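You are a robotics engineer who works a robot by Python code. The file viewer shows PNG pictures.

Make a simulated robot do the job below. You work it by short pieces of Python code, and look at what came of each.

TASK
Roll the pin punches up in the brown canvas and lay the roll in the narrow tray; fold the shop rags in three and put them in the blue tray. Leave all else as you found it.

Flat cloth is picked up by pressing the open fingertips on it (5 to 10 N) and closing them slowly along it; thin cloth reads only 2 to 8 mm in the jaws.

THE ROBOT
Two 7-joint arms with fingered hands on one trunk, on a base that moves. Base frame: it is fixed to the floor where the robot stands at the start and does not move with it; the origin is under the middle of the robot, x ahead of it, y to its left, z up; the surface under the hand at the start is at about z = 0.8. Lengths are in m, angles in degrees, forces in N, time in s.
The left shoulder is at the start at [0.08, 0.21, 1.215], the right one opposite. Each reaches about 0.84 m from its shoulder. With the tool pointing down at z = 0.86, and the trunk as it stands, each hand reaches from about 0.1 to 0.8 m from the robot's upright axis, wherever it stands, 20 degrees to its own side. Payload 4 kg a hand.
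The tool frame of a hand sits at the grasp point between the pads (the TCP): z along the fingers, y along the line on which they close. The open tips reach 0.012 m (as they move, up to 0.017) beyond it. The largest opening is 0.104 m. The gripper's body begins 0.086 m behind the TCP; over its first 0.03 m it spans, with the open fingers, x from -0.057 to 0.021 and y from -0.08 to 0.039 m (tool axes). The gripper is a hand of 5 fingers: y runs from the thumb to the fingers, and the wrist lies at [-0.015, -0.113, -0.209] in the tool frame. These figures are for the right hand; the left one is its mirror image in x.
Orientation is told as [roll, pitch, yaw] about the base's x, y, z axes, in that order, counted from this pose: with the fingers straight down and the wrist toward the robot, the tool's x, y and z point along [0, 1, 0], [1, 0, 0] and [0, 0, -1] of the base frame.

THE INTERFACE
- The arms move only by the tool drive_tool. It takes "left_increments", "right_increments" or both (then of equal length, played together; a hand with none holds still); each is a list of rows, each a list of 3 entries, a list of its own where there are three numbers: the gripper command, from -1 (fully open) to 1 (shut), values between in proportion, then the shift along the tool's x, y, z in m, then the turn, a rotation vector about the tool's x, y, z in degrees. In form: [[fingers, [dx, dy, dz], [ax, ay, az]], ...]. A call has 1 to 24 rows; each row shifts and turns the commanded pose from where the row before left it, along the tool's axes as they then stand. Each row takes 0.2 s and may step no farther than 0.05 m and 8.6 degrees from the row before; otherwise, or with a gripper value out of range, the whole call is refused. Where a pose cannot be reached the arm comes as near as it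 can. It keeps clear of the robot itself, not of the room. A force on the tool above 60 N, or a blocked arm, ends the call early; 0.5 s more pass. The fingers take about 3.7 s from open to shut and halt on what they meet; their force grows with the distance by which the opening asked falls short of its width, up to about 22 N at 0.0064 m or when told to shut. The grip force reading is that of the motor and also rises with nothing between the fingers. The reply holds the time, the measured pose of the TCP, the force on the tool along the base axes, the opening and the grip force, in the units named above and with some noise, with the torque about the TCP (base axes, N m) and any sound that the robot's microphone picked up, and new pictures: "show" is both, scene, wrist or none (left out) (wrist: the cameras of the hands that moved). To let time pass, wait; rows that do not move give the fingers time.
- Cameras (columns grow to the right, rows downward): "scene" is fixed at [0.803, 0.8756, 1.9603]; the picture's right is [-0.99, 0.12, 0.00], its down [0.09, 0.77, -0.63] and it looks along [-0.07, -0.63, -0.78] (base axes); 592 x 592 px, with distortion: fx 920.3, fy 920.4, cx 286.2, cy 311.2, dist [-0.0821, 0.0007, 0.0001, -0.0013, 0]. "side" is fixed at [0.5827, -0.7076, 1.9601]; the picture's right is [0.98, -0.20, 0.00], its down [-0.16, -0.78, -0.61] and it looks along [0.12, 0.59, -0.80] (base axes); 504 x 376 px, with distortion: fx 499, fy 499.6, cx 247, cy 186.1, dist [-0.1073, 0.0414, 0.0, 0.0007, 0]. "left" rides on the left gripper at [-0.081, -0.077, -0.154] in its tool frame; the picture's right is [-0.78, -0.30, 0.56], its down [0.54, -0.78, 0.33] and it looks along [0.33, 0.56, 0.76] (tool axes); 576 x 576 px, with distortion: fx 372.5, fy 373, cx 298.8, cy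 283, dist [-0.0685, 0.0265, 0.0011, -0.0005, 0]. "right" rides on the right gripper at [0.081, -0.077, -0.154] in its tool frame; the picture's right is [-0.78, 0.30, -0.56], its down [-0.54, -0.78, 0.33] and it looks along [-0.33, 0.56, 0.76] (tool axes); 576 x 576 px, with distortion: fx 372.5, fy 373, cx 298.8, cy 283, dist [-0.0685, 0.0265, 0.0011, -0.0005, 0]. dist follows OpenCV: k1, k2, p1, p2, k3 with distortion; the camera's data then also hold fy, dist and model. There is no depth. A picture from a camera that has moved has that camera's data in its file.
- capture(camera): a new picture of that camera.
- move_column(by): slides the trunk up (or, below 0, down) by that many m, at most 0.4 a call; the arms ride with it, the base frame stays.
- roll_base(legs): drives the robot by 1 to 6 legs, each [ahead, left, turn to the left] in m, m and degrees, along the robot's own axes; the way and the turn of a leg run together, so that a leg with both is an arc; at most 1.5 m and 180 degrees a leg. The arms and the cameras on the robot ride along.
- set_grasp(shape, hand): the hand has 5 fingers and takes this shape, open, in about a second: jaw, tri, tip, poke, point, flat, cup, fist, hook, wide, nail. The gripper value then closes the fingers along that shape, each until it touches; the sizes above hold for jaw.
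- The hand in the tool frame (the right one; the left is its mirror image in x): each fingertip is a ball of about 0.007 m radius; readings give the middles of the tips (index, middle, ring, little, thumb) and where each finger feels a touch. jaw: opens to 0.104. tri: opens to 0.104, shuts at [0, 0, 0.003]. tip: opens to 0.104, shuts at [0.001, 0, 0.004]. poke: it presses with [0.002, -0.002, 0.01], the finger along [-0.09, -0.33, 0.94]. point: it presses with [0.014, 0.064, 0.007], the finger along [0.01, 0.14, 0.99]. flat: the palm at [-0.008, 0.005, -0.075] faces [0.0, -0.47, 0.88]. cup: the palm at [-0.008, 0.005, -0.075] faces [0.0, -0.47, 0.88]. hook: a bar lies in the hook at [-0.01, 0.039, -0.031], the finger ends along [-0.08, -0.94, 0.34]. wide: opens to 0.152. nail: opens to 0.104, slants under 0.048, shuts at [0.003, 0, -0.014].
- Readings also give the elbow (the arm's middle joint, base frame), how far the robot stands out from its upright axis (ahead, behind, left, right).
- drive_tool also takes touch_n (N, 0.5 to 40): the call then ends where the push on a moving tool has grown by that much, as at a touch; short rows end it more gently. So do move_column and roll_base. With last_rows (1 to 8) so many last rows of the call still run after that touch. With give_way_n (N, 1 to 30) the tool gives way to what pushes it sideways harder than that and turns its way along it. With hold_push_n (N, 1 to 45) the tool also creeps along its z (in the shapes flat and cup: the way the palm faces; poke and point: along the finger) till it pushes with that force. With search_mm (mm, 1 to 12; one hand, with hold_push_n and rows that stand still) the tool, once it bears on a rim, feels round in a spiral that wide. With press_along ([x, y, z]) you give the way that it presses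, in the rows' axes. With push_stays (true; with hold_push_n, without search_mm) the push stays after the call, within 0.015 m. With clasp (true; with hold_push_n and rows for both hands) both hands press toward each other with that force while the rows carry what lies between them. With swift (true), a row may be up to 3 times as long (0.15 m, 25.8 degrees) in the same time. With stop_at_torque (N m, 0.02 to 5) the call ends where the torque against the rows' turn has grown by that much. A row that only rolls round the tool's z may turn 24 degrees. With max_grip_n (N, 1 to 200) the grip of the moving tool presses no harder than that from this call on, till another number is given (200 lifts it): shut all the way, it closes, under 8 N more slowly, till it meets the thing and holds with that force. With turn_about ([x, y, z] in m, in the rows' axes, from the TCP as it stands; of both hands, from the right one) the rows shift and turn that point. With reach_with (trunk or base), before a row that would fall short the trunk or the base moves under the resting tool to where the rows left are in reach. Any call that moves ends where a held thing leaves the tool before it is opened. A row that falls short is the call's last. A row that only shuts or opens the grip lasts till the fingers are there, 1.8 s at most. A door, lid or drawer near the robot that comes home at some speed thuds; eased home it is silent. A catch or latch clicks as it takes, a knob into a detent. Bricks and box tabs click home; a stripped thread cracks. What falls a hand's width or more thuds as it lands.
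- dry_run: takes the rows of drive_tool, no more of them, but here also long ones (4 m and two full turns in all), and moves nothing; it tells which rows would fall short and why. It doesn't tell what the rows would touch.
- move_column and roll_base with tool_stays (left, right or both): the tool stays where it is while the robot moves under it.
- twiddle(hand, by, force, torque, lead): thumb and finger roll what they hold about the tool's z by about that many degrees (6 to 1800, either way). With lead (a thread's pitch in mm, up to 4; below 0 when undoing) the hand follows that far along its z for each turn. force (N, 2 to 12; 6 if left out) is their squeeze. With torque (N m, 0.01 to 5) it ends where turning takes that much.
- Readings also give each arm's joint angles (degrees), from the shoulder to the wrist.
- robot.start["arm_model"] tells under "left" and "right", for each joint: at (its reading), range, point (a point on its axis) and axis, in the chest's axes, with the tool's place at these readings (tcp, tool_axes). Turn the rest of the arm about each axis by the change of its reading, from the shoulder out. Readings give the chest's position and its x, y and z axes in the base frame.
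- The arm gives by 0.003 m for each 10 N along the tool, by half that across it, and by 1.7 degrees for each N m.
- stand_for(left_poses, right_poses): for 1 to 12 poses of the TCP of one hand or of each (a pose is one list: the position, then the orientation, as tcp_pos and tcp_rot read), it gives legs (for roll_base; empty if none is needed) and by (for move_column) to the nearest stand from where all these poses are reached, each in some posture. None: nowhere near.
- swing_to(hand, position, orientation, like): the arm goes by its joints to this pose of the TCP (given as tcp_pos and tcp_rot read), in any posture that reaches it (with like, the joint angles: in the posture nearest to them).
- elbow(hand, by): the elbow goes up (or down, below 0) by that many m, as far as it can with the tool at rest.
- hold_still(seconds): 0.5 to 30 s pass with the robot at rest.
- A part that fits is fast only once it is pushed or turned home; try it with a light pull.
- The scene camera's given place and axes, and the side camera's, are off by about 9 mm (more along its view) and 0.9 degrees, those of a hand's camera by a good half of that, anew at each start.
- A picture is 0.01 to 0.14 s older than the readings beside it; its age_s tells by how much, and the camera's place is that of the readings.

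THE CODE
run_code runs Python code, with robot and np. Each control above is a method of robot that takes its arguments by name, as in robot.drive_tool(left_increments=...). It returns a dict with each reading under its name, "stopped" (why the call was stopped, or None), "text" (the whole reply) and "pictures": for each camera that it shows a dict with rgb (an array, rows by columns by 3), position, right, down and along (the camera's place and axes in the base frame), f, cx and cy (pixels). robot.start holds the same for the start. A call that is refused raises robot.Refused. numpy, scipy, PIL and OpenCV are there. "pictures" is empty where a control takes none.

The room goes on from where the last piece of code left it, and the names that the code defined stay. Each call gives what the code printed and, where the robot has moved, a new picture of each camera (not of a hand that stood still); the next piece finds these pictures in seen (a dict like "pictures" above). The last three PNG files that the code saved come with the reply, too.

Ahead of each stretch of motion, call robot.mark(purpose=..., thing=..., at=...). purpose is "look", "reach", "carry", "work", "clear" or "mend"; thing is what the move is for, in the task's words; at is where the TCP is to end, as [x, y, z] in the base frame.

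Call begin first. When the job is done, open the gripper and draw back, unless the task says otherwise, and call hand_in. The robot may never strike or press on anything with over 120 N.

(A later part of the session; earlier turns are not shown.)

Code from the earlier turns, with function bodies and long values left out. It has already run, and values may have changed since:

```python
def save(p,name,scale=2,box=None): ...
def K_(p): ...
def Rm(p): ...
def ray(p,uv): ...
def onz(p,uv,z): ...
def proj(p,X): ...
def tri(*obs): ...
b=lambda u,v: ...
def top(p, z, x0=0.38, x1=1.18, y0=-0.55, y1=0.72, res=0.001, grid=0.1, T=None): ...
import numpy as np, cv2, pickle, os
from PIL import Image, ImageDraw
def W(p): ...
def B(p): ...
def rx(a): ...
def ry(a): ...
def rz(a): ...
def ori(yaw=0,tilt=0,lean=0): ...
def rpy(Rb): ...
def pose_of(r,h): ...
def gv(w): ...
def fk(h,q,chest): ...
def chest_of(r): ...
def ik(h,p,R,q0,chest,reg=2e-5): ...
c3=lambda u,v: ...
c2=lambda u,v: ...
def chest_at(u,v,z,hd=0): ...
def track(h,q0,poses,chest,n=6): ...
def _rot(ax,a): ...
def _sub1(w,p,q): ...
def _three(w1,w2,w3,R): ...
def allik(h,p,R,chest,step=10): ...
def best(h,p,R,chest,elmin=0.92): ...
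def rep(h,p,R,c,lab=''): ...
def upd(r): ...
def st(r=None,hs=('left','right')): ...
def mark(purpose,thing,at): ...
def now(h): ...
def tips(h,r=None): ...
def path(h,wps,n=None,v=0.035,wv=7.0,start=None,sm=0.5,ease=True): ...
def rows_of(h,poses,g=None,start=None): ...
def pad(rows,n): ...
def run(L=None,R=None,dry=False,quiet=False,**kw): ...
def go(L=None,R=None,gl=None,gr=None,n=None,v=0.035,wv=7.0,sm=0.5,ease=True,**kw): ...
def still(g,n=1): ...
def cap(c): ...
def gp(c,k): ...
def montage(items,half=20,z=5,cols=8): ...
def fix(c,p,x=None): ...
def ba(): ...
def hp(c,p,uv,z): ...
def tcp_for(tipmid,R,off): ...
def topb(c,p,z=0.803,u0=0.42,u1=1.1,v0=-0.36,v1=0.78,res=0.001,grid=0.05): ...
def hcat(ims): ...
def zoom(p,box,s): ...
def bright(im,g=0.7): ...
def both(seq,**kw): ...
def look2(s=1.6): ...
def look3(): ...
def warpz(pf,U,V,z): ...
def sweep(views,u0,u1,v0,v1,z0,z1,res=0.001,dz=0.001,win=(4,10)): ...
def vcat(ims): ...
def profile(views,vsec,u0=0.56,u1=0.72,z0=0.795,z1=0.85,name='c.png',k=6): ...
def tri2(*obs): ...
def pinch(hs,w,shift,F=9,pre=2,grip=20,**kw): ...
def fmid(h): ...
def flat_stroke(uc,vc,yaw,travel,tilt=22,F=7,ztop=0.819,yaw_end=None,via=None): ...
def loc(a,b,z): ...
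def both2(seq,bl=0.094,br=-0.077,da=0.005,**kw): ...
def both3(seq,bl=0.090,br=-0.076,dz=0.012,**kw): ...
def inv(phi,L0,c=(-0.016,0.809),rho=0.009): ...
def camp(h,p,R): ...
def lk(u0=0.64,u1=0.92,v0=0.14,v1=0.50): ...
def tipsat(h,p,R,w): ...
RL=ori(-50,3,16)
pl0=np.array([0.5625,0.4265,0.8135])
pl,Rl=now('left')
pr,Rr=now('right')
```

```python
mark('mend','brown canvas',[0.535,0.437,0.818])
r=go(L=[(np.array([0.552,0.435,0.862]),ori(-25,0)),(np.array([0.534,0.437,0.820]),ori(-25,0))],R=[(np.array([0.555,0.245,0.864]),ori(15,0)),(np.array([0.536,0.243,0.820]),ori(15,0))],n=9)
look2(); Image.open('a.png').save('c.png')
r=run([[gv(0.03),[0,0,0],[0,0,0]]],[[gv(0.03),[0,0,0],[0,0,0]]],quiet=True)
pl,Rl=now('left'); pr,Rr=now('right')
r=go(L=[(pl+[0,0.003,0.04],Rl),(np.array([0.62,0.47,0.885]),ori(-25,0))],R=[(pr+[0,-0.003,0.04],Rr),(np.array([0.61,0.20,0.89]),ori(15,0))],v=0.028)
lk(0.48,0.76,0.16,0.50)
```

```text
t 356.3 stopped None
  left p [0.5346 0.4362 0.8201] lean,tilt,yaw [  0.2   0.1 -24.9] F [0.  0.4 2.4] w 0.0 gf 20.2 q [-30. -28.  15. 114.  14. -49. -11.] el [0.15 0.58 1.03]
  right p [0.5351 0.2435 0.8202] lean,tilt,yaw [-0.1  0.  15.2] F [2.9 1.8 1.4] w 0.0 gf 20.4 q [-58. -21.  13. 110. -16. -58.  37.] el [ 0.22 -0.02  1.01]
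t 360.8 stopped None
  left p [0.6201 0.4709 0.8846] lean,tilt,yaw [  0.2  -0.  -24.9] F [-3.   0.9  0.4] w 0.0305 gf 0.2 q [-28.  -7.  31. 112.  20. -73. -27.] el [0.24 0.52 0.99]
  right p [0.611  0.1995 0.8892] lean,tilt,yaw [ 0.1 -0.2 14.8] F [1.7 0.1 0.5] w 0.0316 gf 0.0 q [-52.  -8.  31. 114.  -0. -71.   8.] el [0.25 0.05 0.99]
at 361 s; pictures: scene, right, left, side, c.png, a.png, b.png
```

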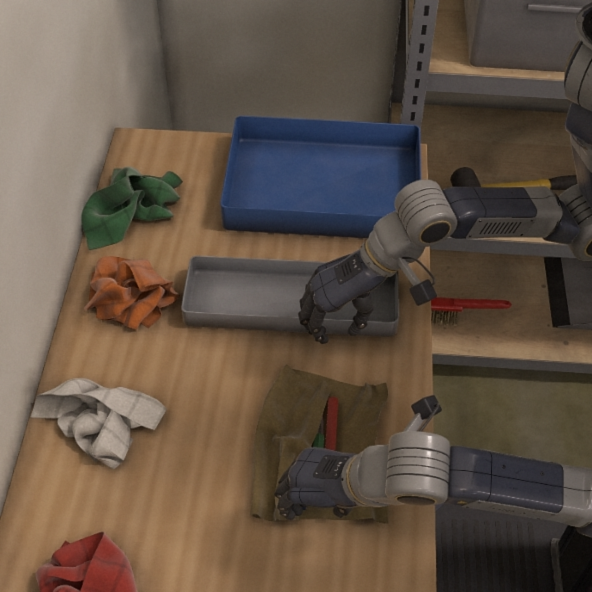

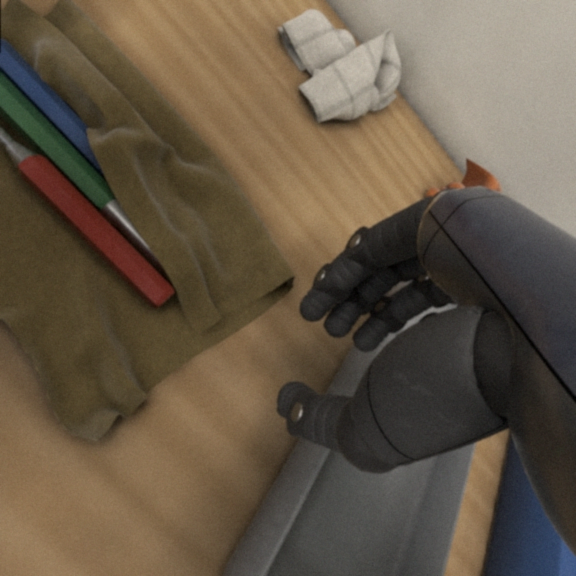

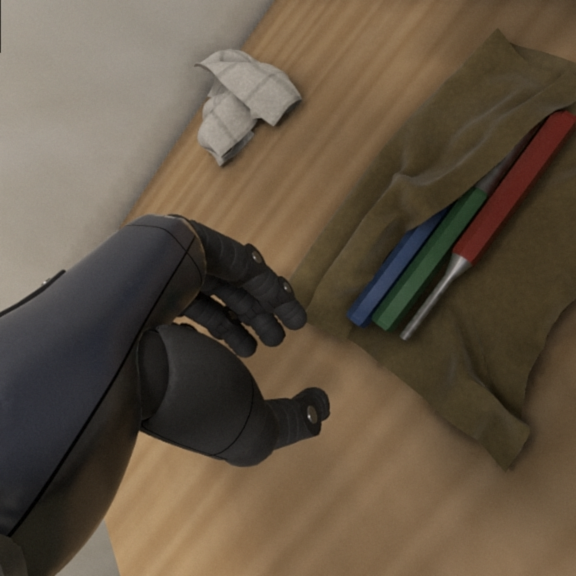

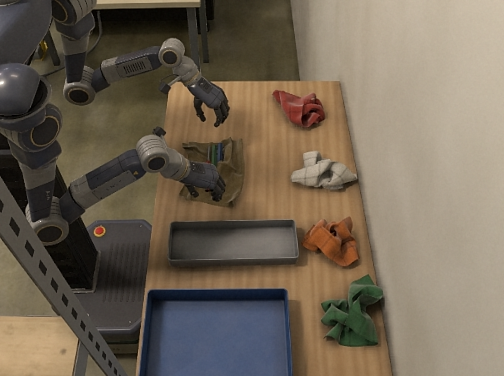

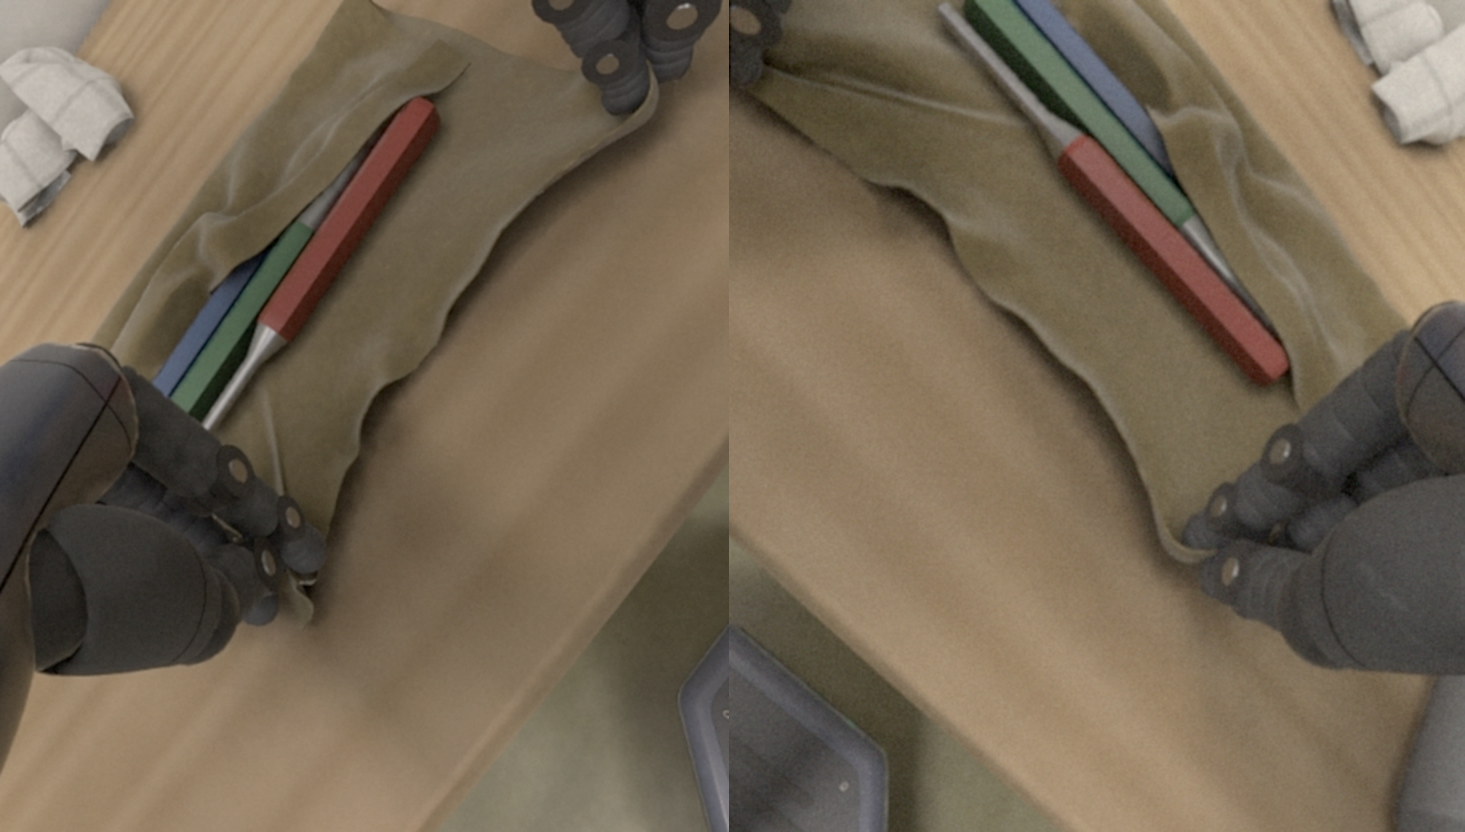

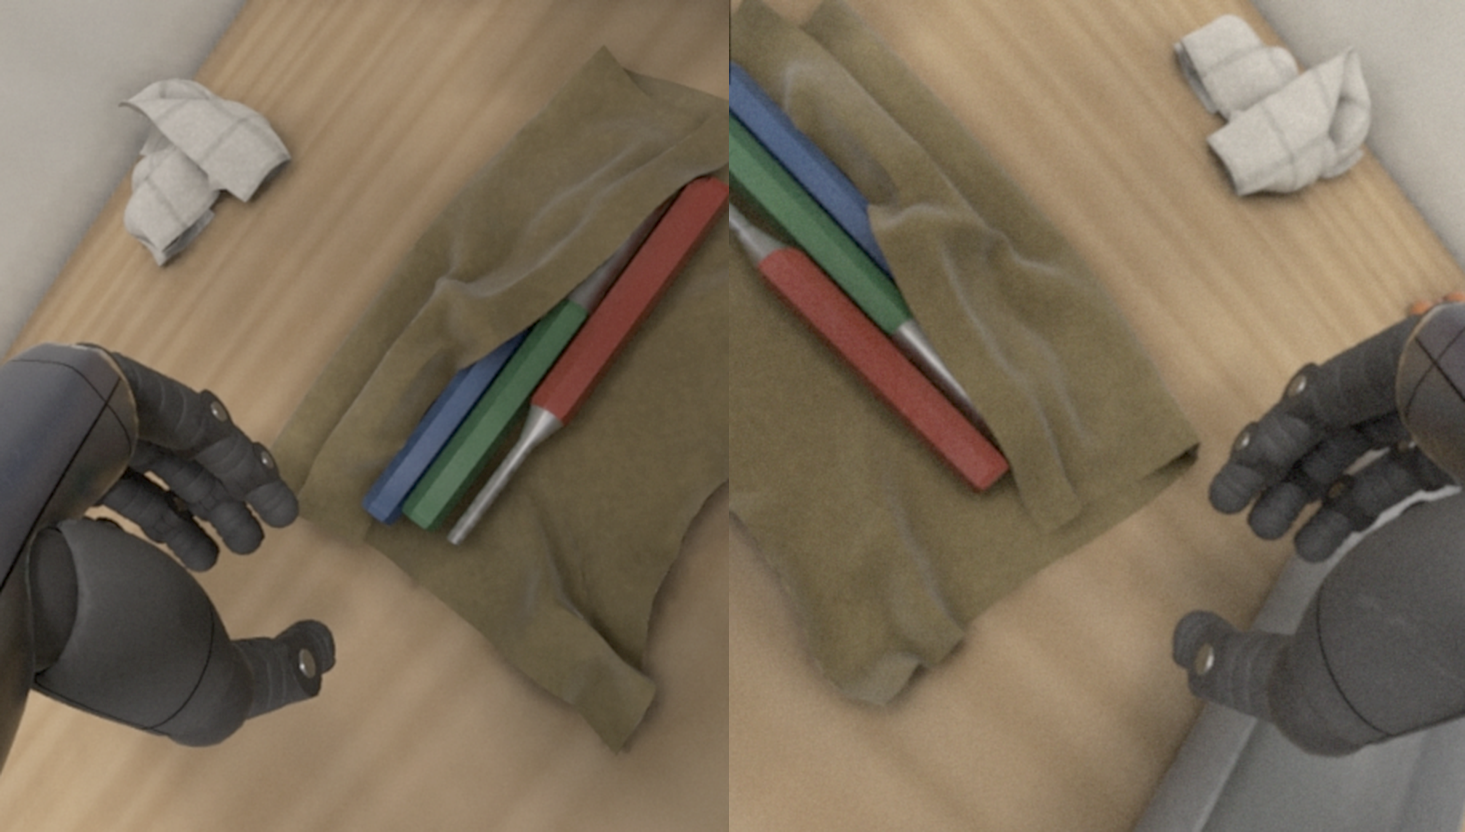

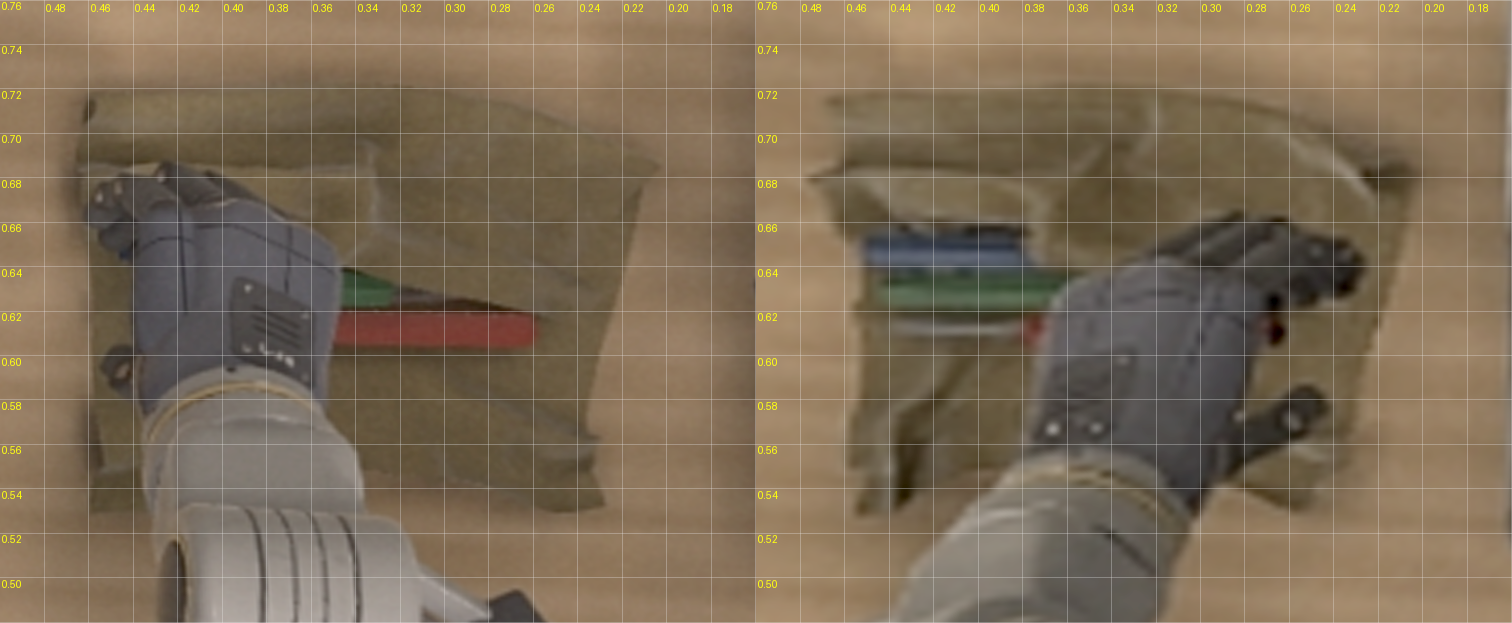

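```python
V=[(c,cap(c)) for c in ('scene','side','right','left')];D=dict(V)
def heightmap(views,u0,u1,v0,v1,z0=0.798,z1=0.845,win=(3,4),k=5,name='c.png',base=0):
    us,vs,zs,C=sweep(views,u0,u1,v0,v1,z0,z1,win=win)
    H=zs[C.argmax(0)]; Q=C.max(0)
    col=cv2.applyColorMap((np.clip((H-0.80)/(z1-0.80),0,1)*255).astype(np.uint8),cv2.COLORMAP_TURBO)[...,::-1].astype(float)
    col*=np.clip((Q-0.15)/0.4,0,1)[...,None]
    im=Image.fromarray(col.astype(np.uint8)).resize((len(vs)*k,len(us)*k),Image.NEAREST); d=ImageDraw.Draw(im,'RGBA')
    for u in np.arange(np.ceil(u0*50)/50,u1,0.02): y=(u1-u)*1000*k; d.line([(0,y),(im.width,y)],fill=(255,255,255,70)); d.text((2,y),'%.2f'%u)
    for v in np.arange(np.ceil(v0*50)/50,v1,0.02): x=(v1-v)*1000*k; d.line([(x,0),(x,im.height)],fill=(255,255,255,70)); d.text((x+2,2),'%.2f'%v)
    for i in range(4,len(us),10):
        for j in range(4,len(vs),10):
            if Q[i,j]>0.4: d.text((j*k-6,i*k-5),'%d'%round((H[i,j]-0.8005)*1000),fill=(255,255,255,255))
    im.save(name)
heightmap([V[2],V[3]],0.59,0.74,0.20,0.48)
hcat([bright(zoom(D['right'],(60,100,310,350),3.4)),bright(zoom(D['left'],(270,120,520,370),3.4))]).save('a.png')
```

```text
at 361 s; pictures: c.png, a.png
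```

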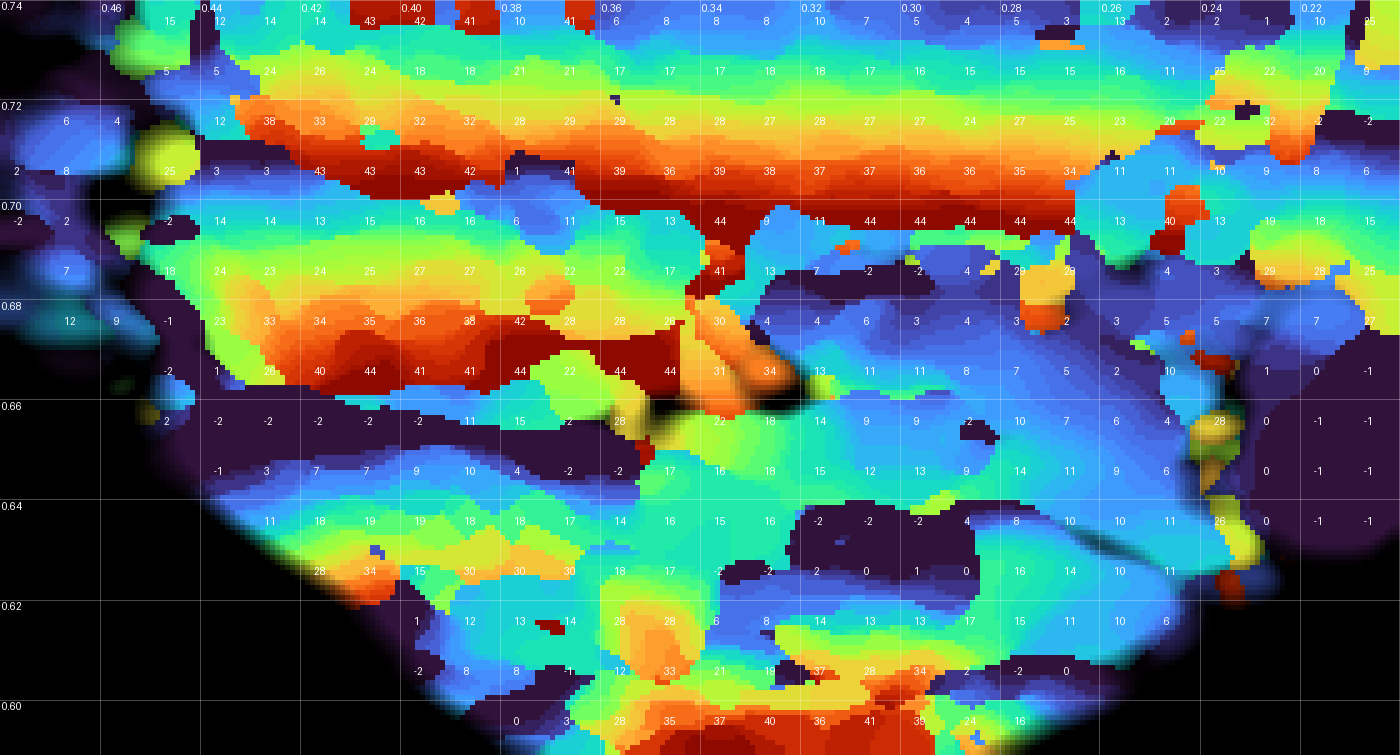

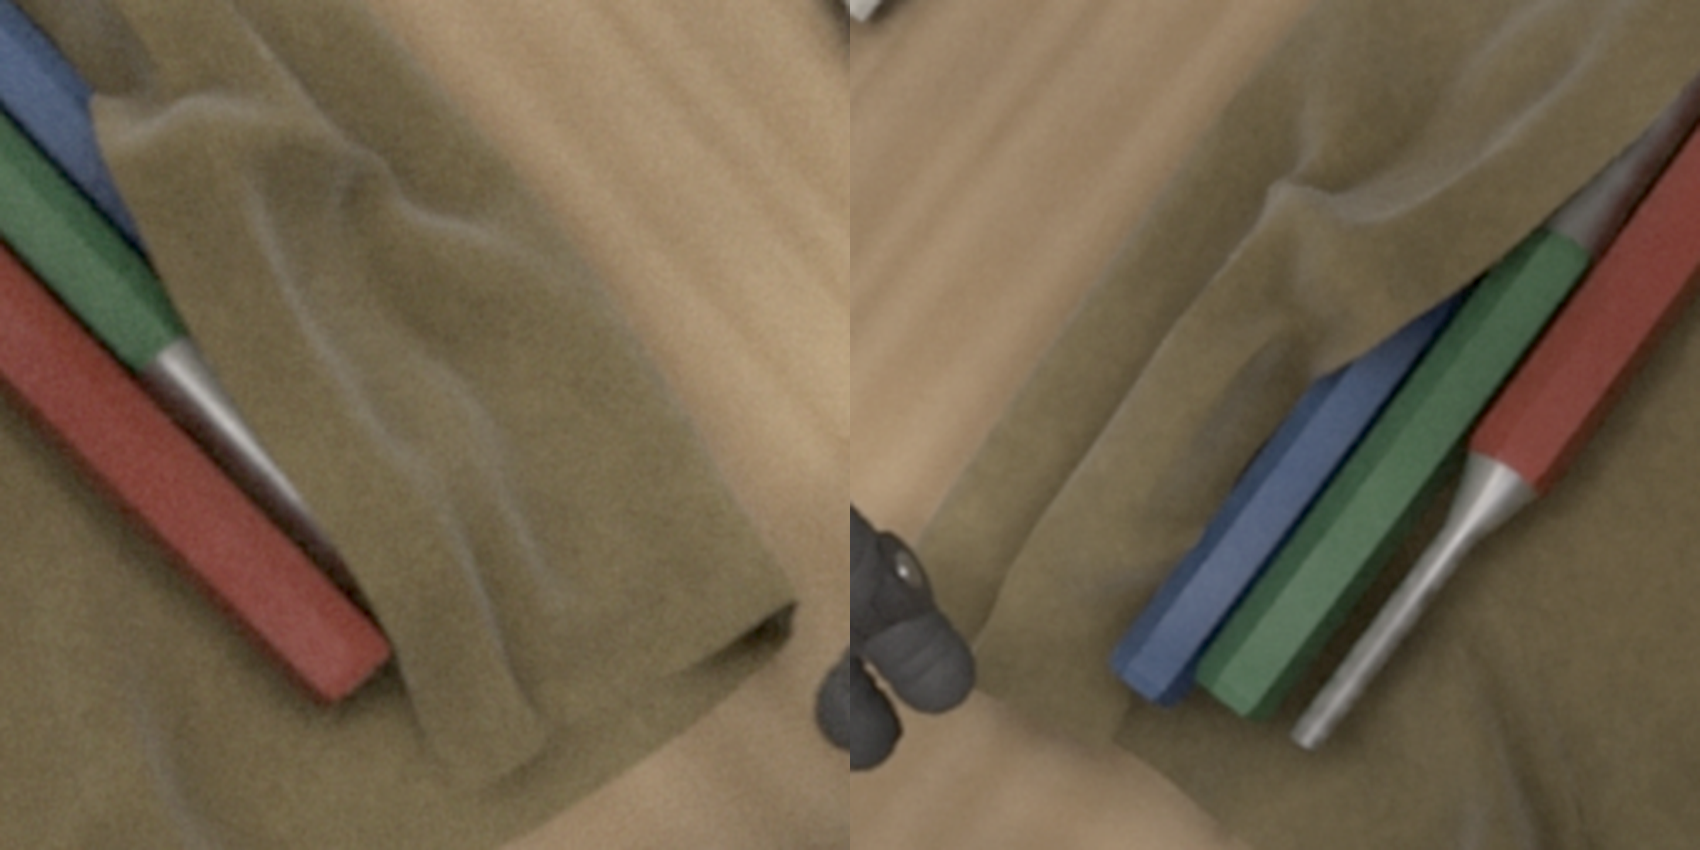

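```python
RL=ori(-8,-18); pl0=np.array([0.684,0.438,0.8195]); print(tipsat('left',pl0,RL,0.026))
RR=ori(3,-4); pr0=np.array([0.629,0.246,0.8140]); print(tipsat('right',pr0,RR,0.036))
mark('mend','brown canvas',pl0)
r=go(L=[(pl0+[0,0.004,0.03],RL),(pl0,RL)],R=[(pr0+[0,-0.004,0.03],RR),(pr0,RR)],gl=gv(0.026),gr=gv(0.036),n=10)
print(tips('left'),tips('right'))
look2()
```

```text
[[0.7008 0.4296 0.8095]
 [0.703  0.4464 0.809 ]
 [0.7077 0.4629 0.813 ]
 [0.7153 0.477  0.8238]
 [0.6633 0.4409 0.8231]]
[[0.6533 0.2533 0.8083]
 [0.6542 0.2363 0.8078]
 [0.6564 0.2194 0.8122]
 [0.66   0.2046 0.824 ]
 [0.6029 0.2446 0.8128]]
t 363.3 stopped None
  left p [0.6833 0.4377 0.8195] lean,tilt,yaw [ -0.1 -18.1  -7.9] F [-2.2 -0.4  0.4] w 0.0265 gf 0.1 q [-32.  17.  30.  83.  -6. -79.  -7.] el [0.35 0.46 1.  ]
  right p [0.6287 0.2466 0.8145] lean,tilt,yaw [ 0.  -3.8  3.1] F [ 0.  -0.1  2.8] w 0.0365 gf 0.1 q [-55.  -1.  24.  95. -16. -65.  30.] el [0.27 0.08 0.99]
[[0.6995 0.4299 0.8093]
 [0.7028 0.4462 0.8095]
 [0.7071 0.4624 0.8131]
 [0.7144 0.4765 0.8235]
 [0.6627 0.4404 0.8229]] [[0.6527 0.2538 0.8091]
 [0.6541 0.2368 0.8087]
 [0.655  0.2201 0.8119]
 [0.6602 0.2056 0.8259]
 [0.6023 0.2452 0.8136]]
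at 363 s; pictures: scene, right, left, side, a.png
```

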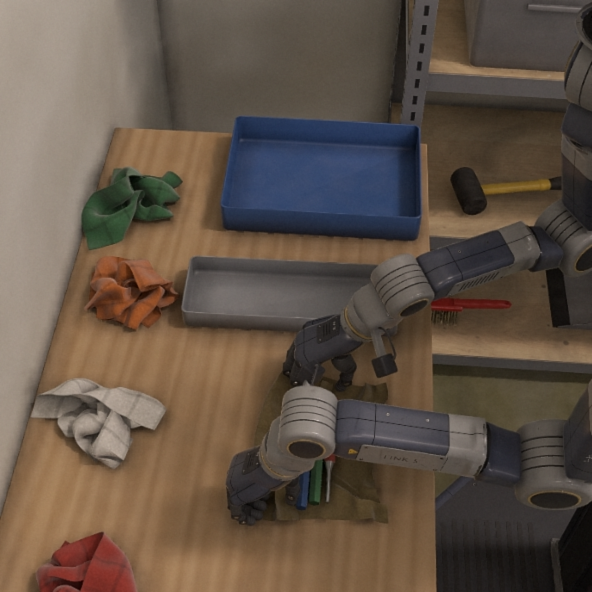

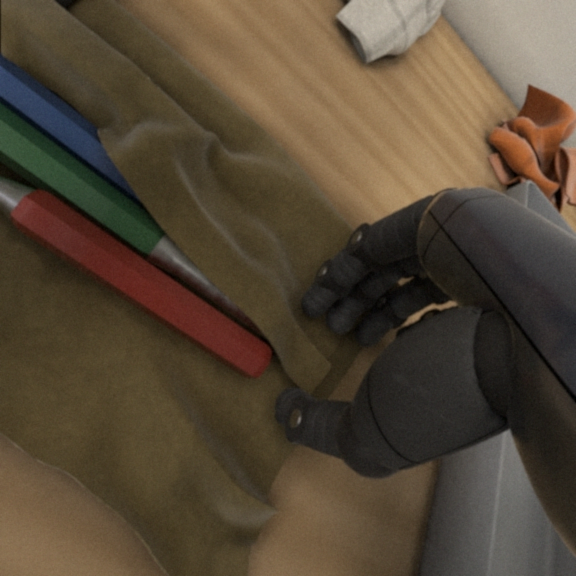

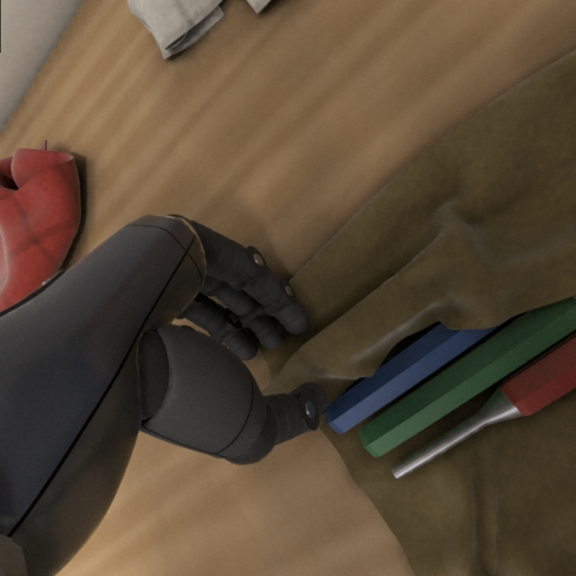

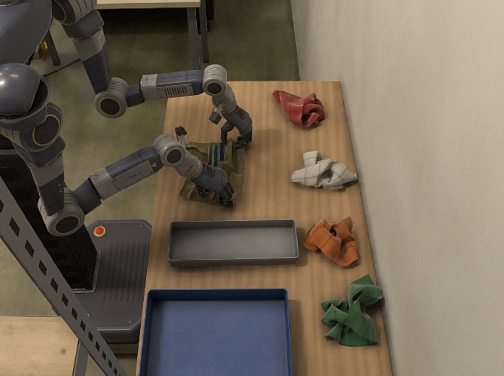

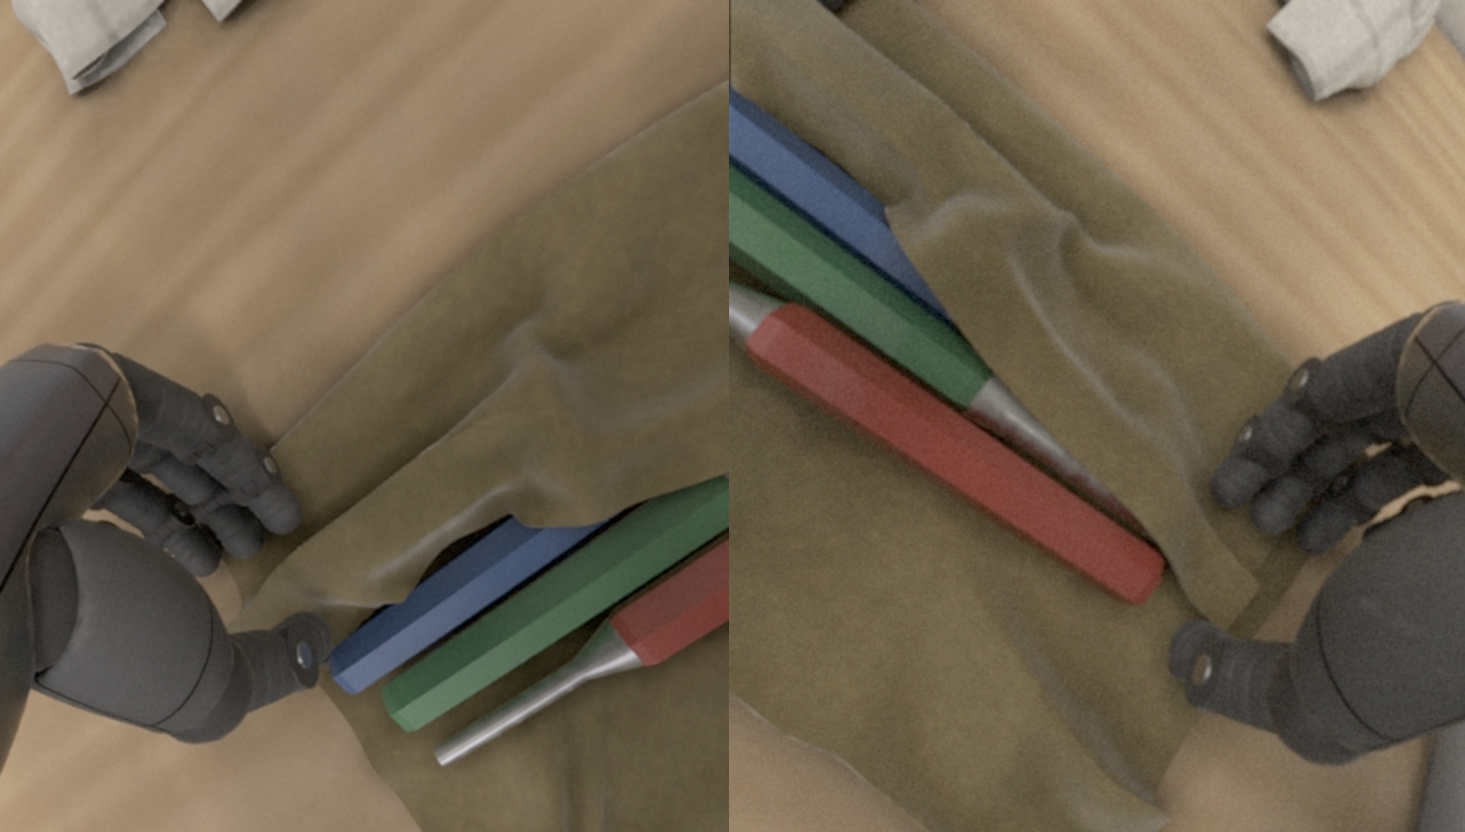

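```python
r=go(L=[(np.array([0.685,0.438,0.818]),ori(-8,-14))],R=[(np.array([0.629,0.2465,0.8125]),ori(3,-1.5))],n=2,quiet=True)
r=run([[1,[0,0.0012,0],[0,0,0]]]*6+still(1,2),[[1,[0,0.0026,0],[0,0,0]]]*6+still(1,2),max_grip_n=20)
pl,Rl=now('left'); pr,Rr=now('right')
r=go(L=[(pl+[0.004,0,0.03],ori(-10,-8))],R=[(pr+[0.008,0,0.03],ori(6,0))],n=4)
look2()
```

```text
t 366.2 stopped None
  left p [0.6918 0.4367 0.8169] lean,tilt,yaw [ -0.2 -14.   -8. ] F [-3.3 -0.9  0. ] w 0.0 gf 19.9 q [-32.  15.  30.  84.  -5. -74.  -6.] el [0.34 0.47 0.99]
  right p [0.6448 0.2475 0.8135] lean,tilt,yaw [ 0.1 -1.9  3. ] F [-0.9 -0.2  4.6] w 0.0 gf 16.8 q [-54.   1.  25.  93. -17. -63.  29.] el [0.28 0.08 0.99]
t 368.3 stopped None
  left p [0.6961 0.4369 0.8464] lean,tilt,yaw [  0.2  -7.9 -10.1] F [-2.  -0.8 -0.5] w 0.0 gf 20.4 q [-33.  12.  30.  91.  -2. -73.  -8.] el [0.33 0.47 0.99]
  right p [0.6521 0.2476 0.8422] lean,tilt,yaw [ 0.  -0.1  5.9] F [1.4 1.8 0.5] w 0.0 gf 19.9 q [-52.   2.  25.  98. -15. -65.  24.] el [0.28 0.09 0.99]
at 369 s; pictures: scene, right, left, side, a.png
```

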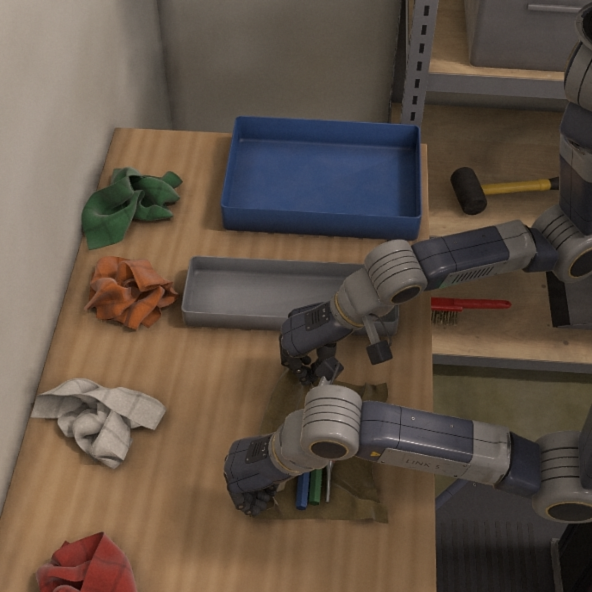

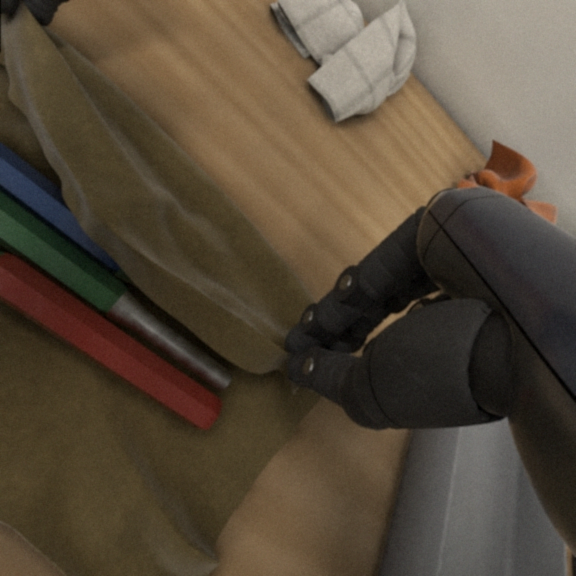

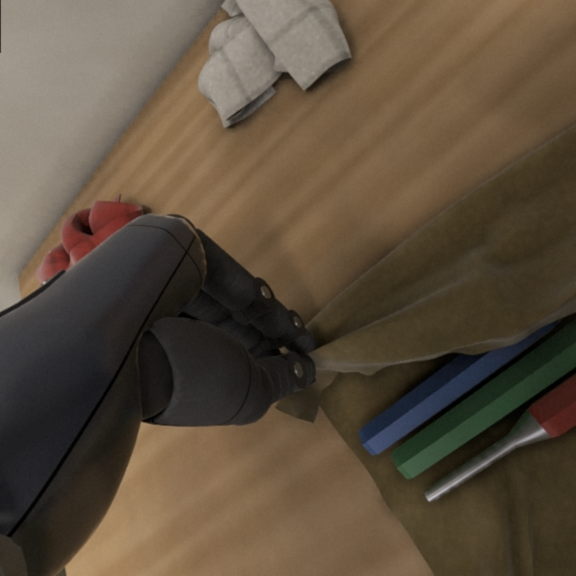

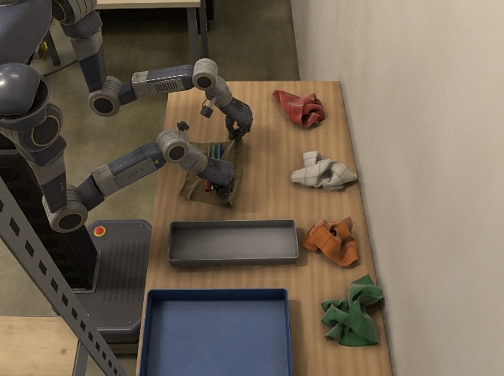

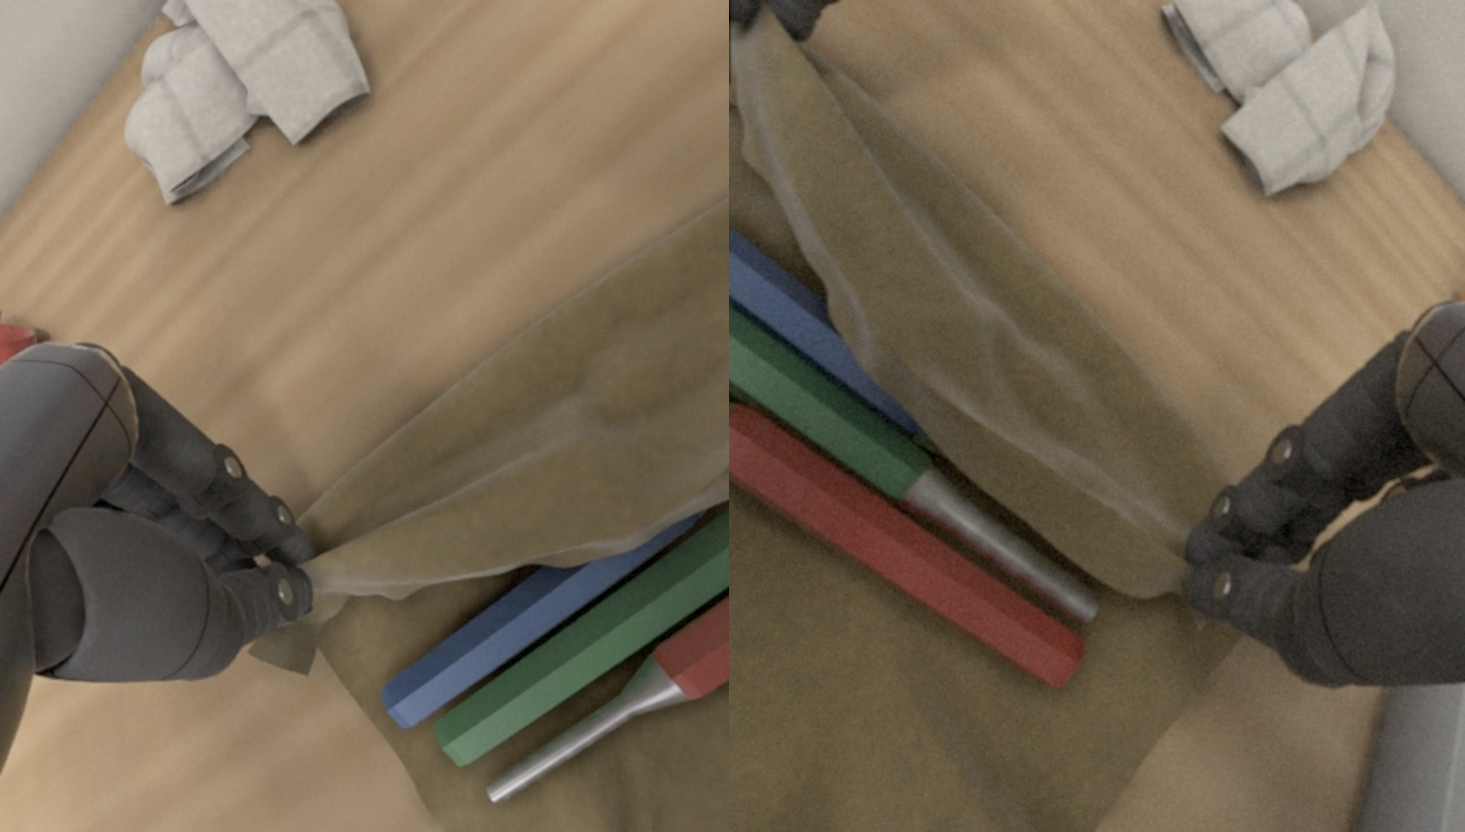

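```python
mark('mend','brown canvas',[0.787,0.44,0.825])
r=go(L=[(np.array([0.73,0.44,0.868]),ori(-15,-3)),(np.array([0.765,0.44,0.855]),ori(-18,0)),(np.array([0.782,0.44,0.83]),ori(-18,0))],R=[(np.array([0.705,0.238,0.872]),ori(12,0)),(np.array([0.755,0.23,0.86]),ori(15,0)),(np.array([0.78,0.227,0.83]),ori(15,0))],v=0.02)
lk(0.50,0.86,0.16,0.50)
```

```text
t 371.0 stopped None
  left p [0.7825 0.438  0.8302] lean,tilt,yaw [ -0.4  -0.  -18.1] F [-1.9 -2.5  4.3] w 0.0 gf 20.5 q [-24.  23.  30.  73.   5. -60. -27.] el [0.38 0.46 1.  ]
  right p [0.7806 0.228  0.8313] lean,tilt,yaw [ 0.2  0.4 14.8] F [-0.1  5.5  2. ] w 0.0 gf 20.2 q [-37.  25.  35.  72.  -6. -56. -13.] el [0.37 0.16 1.01]
at 374 s; pictures: scene, right, left, side, a.png, b.png
```

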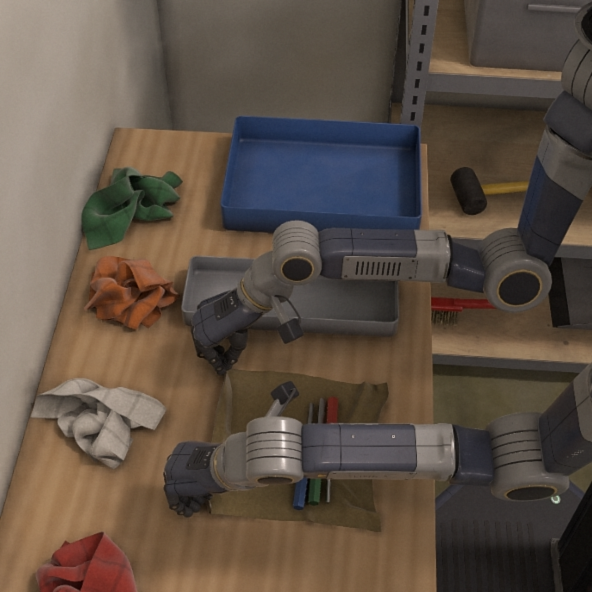

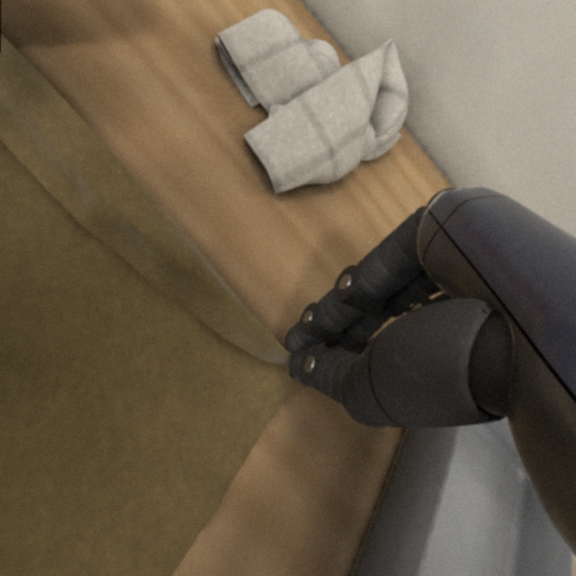

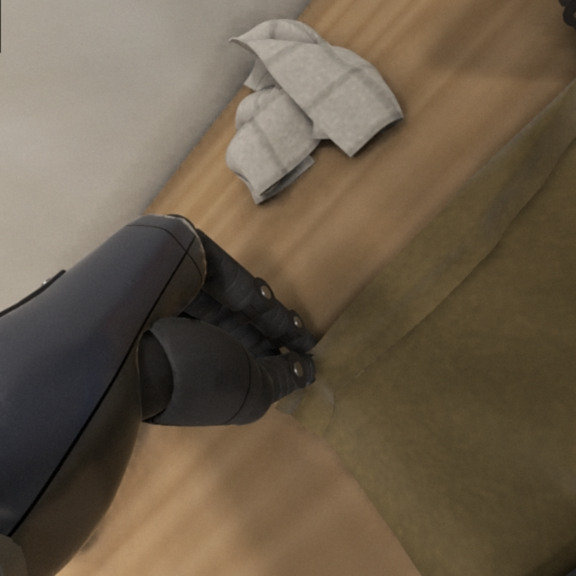

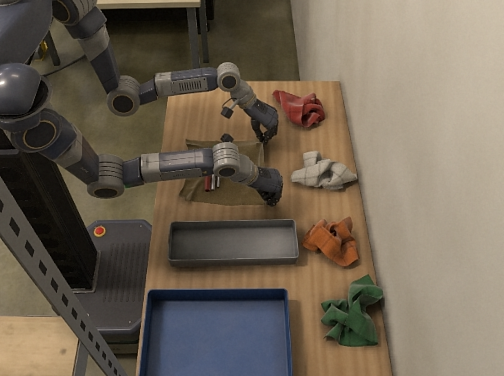

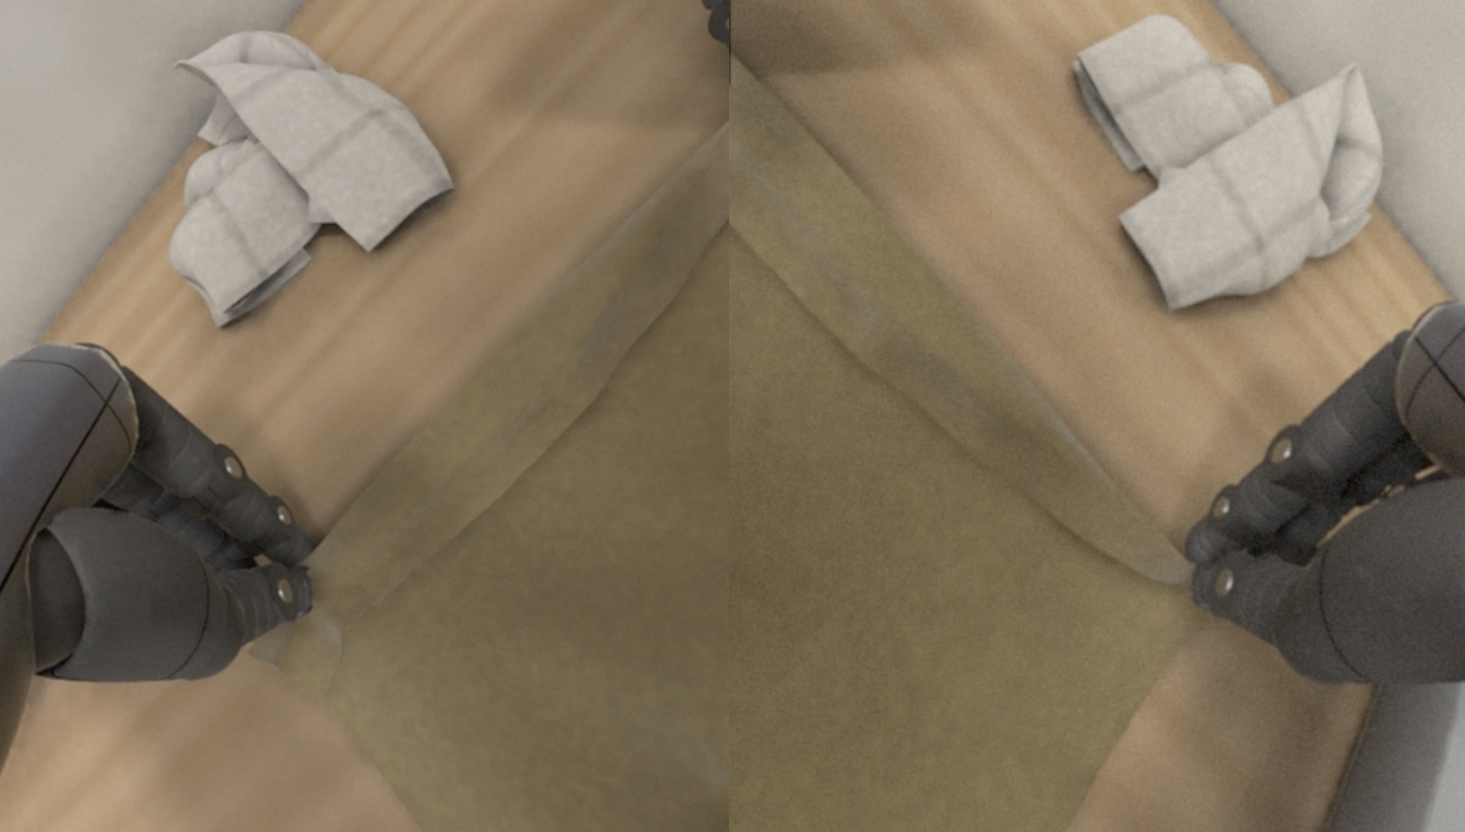

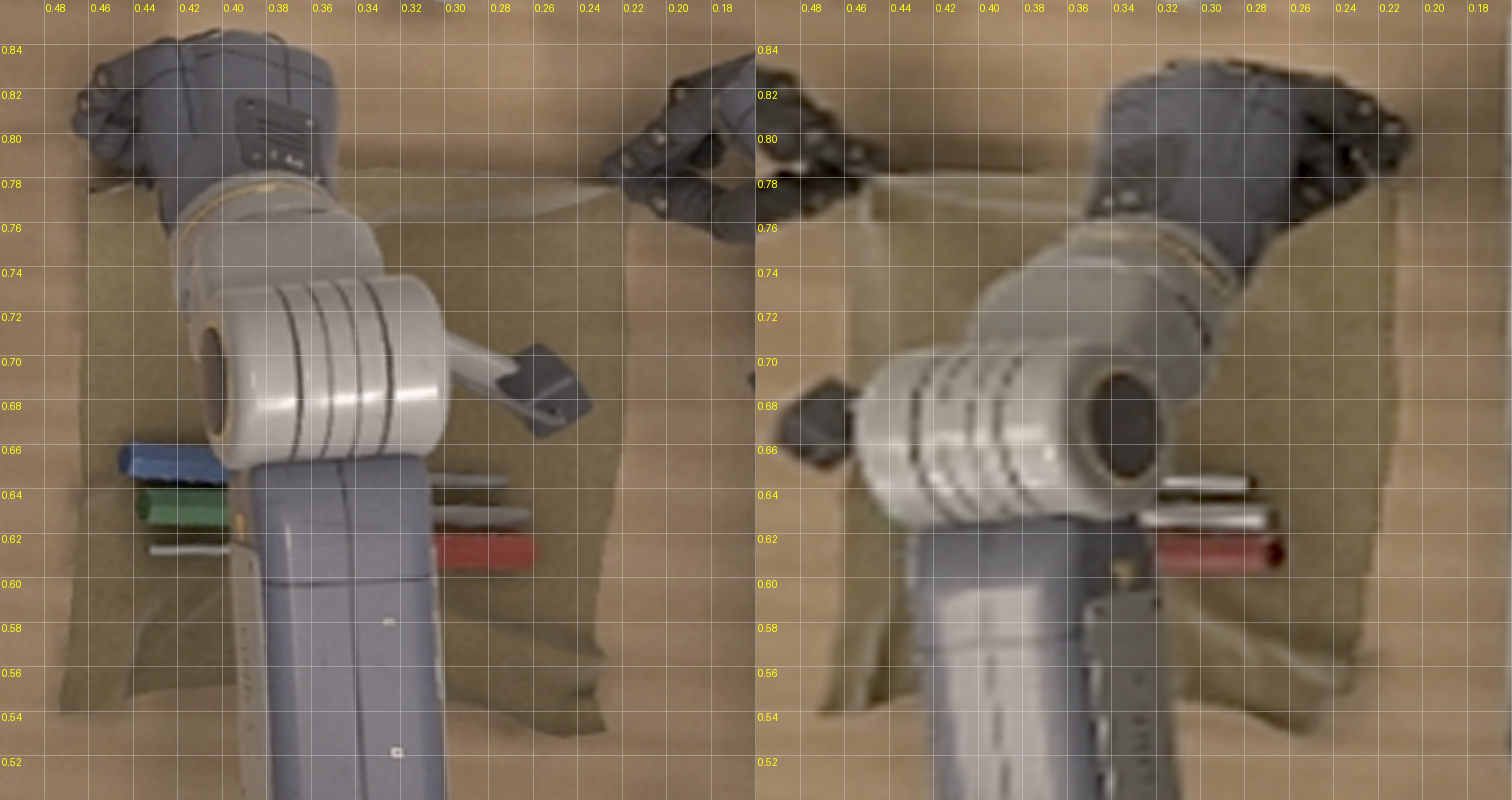

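```python
mark('mend','brown canvas',[0.785,0.437,0.821])
r=go(L=[(np.array([0.786,0.437,0.821]),ori(-18,0))],R=[(np.array([0.785,0.229,0.821]),ori(15,0))],n=2,quiet=True)
r=run([[gv(0.03),[0,0,0],[0,0,0]]],[[gv(0.03),[0,0,0],[0,0,0]]],quiet=True)
pl,Rl=now('left'); pr,Rr=now('right')
Rn=ori(-5,0); pn=np.array([0.6315,0.474,0.8148]); print(tipsat('left',pn,Rn,0.03))
mark('mend','blue punch',pn+[0,-0.029,0])
r=go(L=[(pl+[0,0.003,0.035],Rl),(np.array([0.68,0.475,0.865]),ori(-10,0)),(pn+[0,0.002,0.02],Rn),(pn,Rn)],R=[(pr+[0,-0.003,0.035],Rr),(np.array([0.70,0.21,0.88]),ori(30,0)),(np.array([0.61,0.22,0.88]),ori(50,0)),(np.array([0.55,0.235,0.865]),ori(68,0))],v=0.03)
print(tips('left'))
look2()
```

```text
[[0.6529 0.4661 0.8108]
 [0.6544 0.483  0.8103]
 [0.6569 0.4999 0.8148]
 [0.6602 0.5147 0.8268]
 [0.6086 0.476  0.8118]]
t 379.7 stopped None
  left p [0.6309 0.4735 0.8157] lean,tilt,yaw [ 0.2 -0.3 -5. ] F [-1.5 -0.3  1.1] w 0.0305 gf 0.1 q [-35. -11.  27. 102.   2. -56.   4.] el [0.22 0.54 1.  ]
  right p [0.5496 0.236  0.8649] lean,tilt,yaw [-0.2 -0.1 67.7] F [ 2.  -0.1  0.6] w 0.0289 gf 0.0 q [-40.  -8.  28. 110.  34. -80. -54.] el [0.24 0.06 0.99]
[[0.6518 0.4659 0.8117]
 [0.6532 0.4824 0.8108]
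 [0.6555 0.4996 0.8143]
 [0.6594 0.514  0.8282]
 [0.6076 0.4754 0.8126]]
at 380 s; pictures: scene, right, left, side, a.png
```

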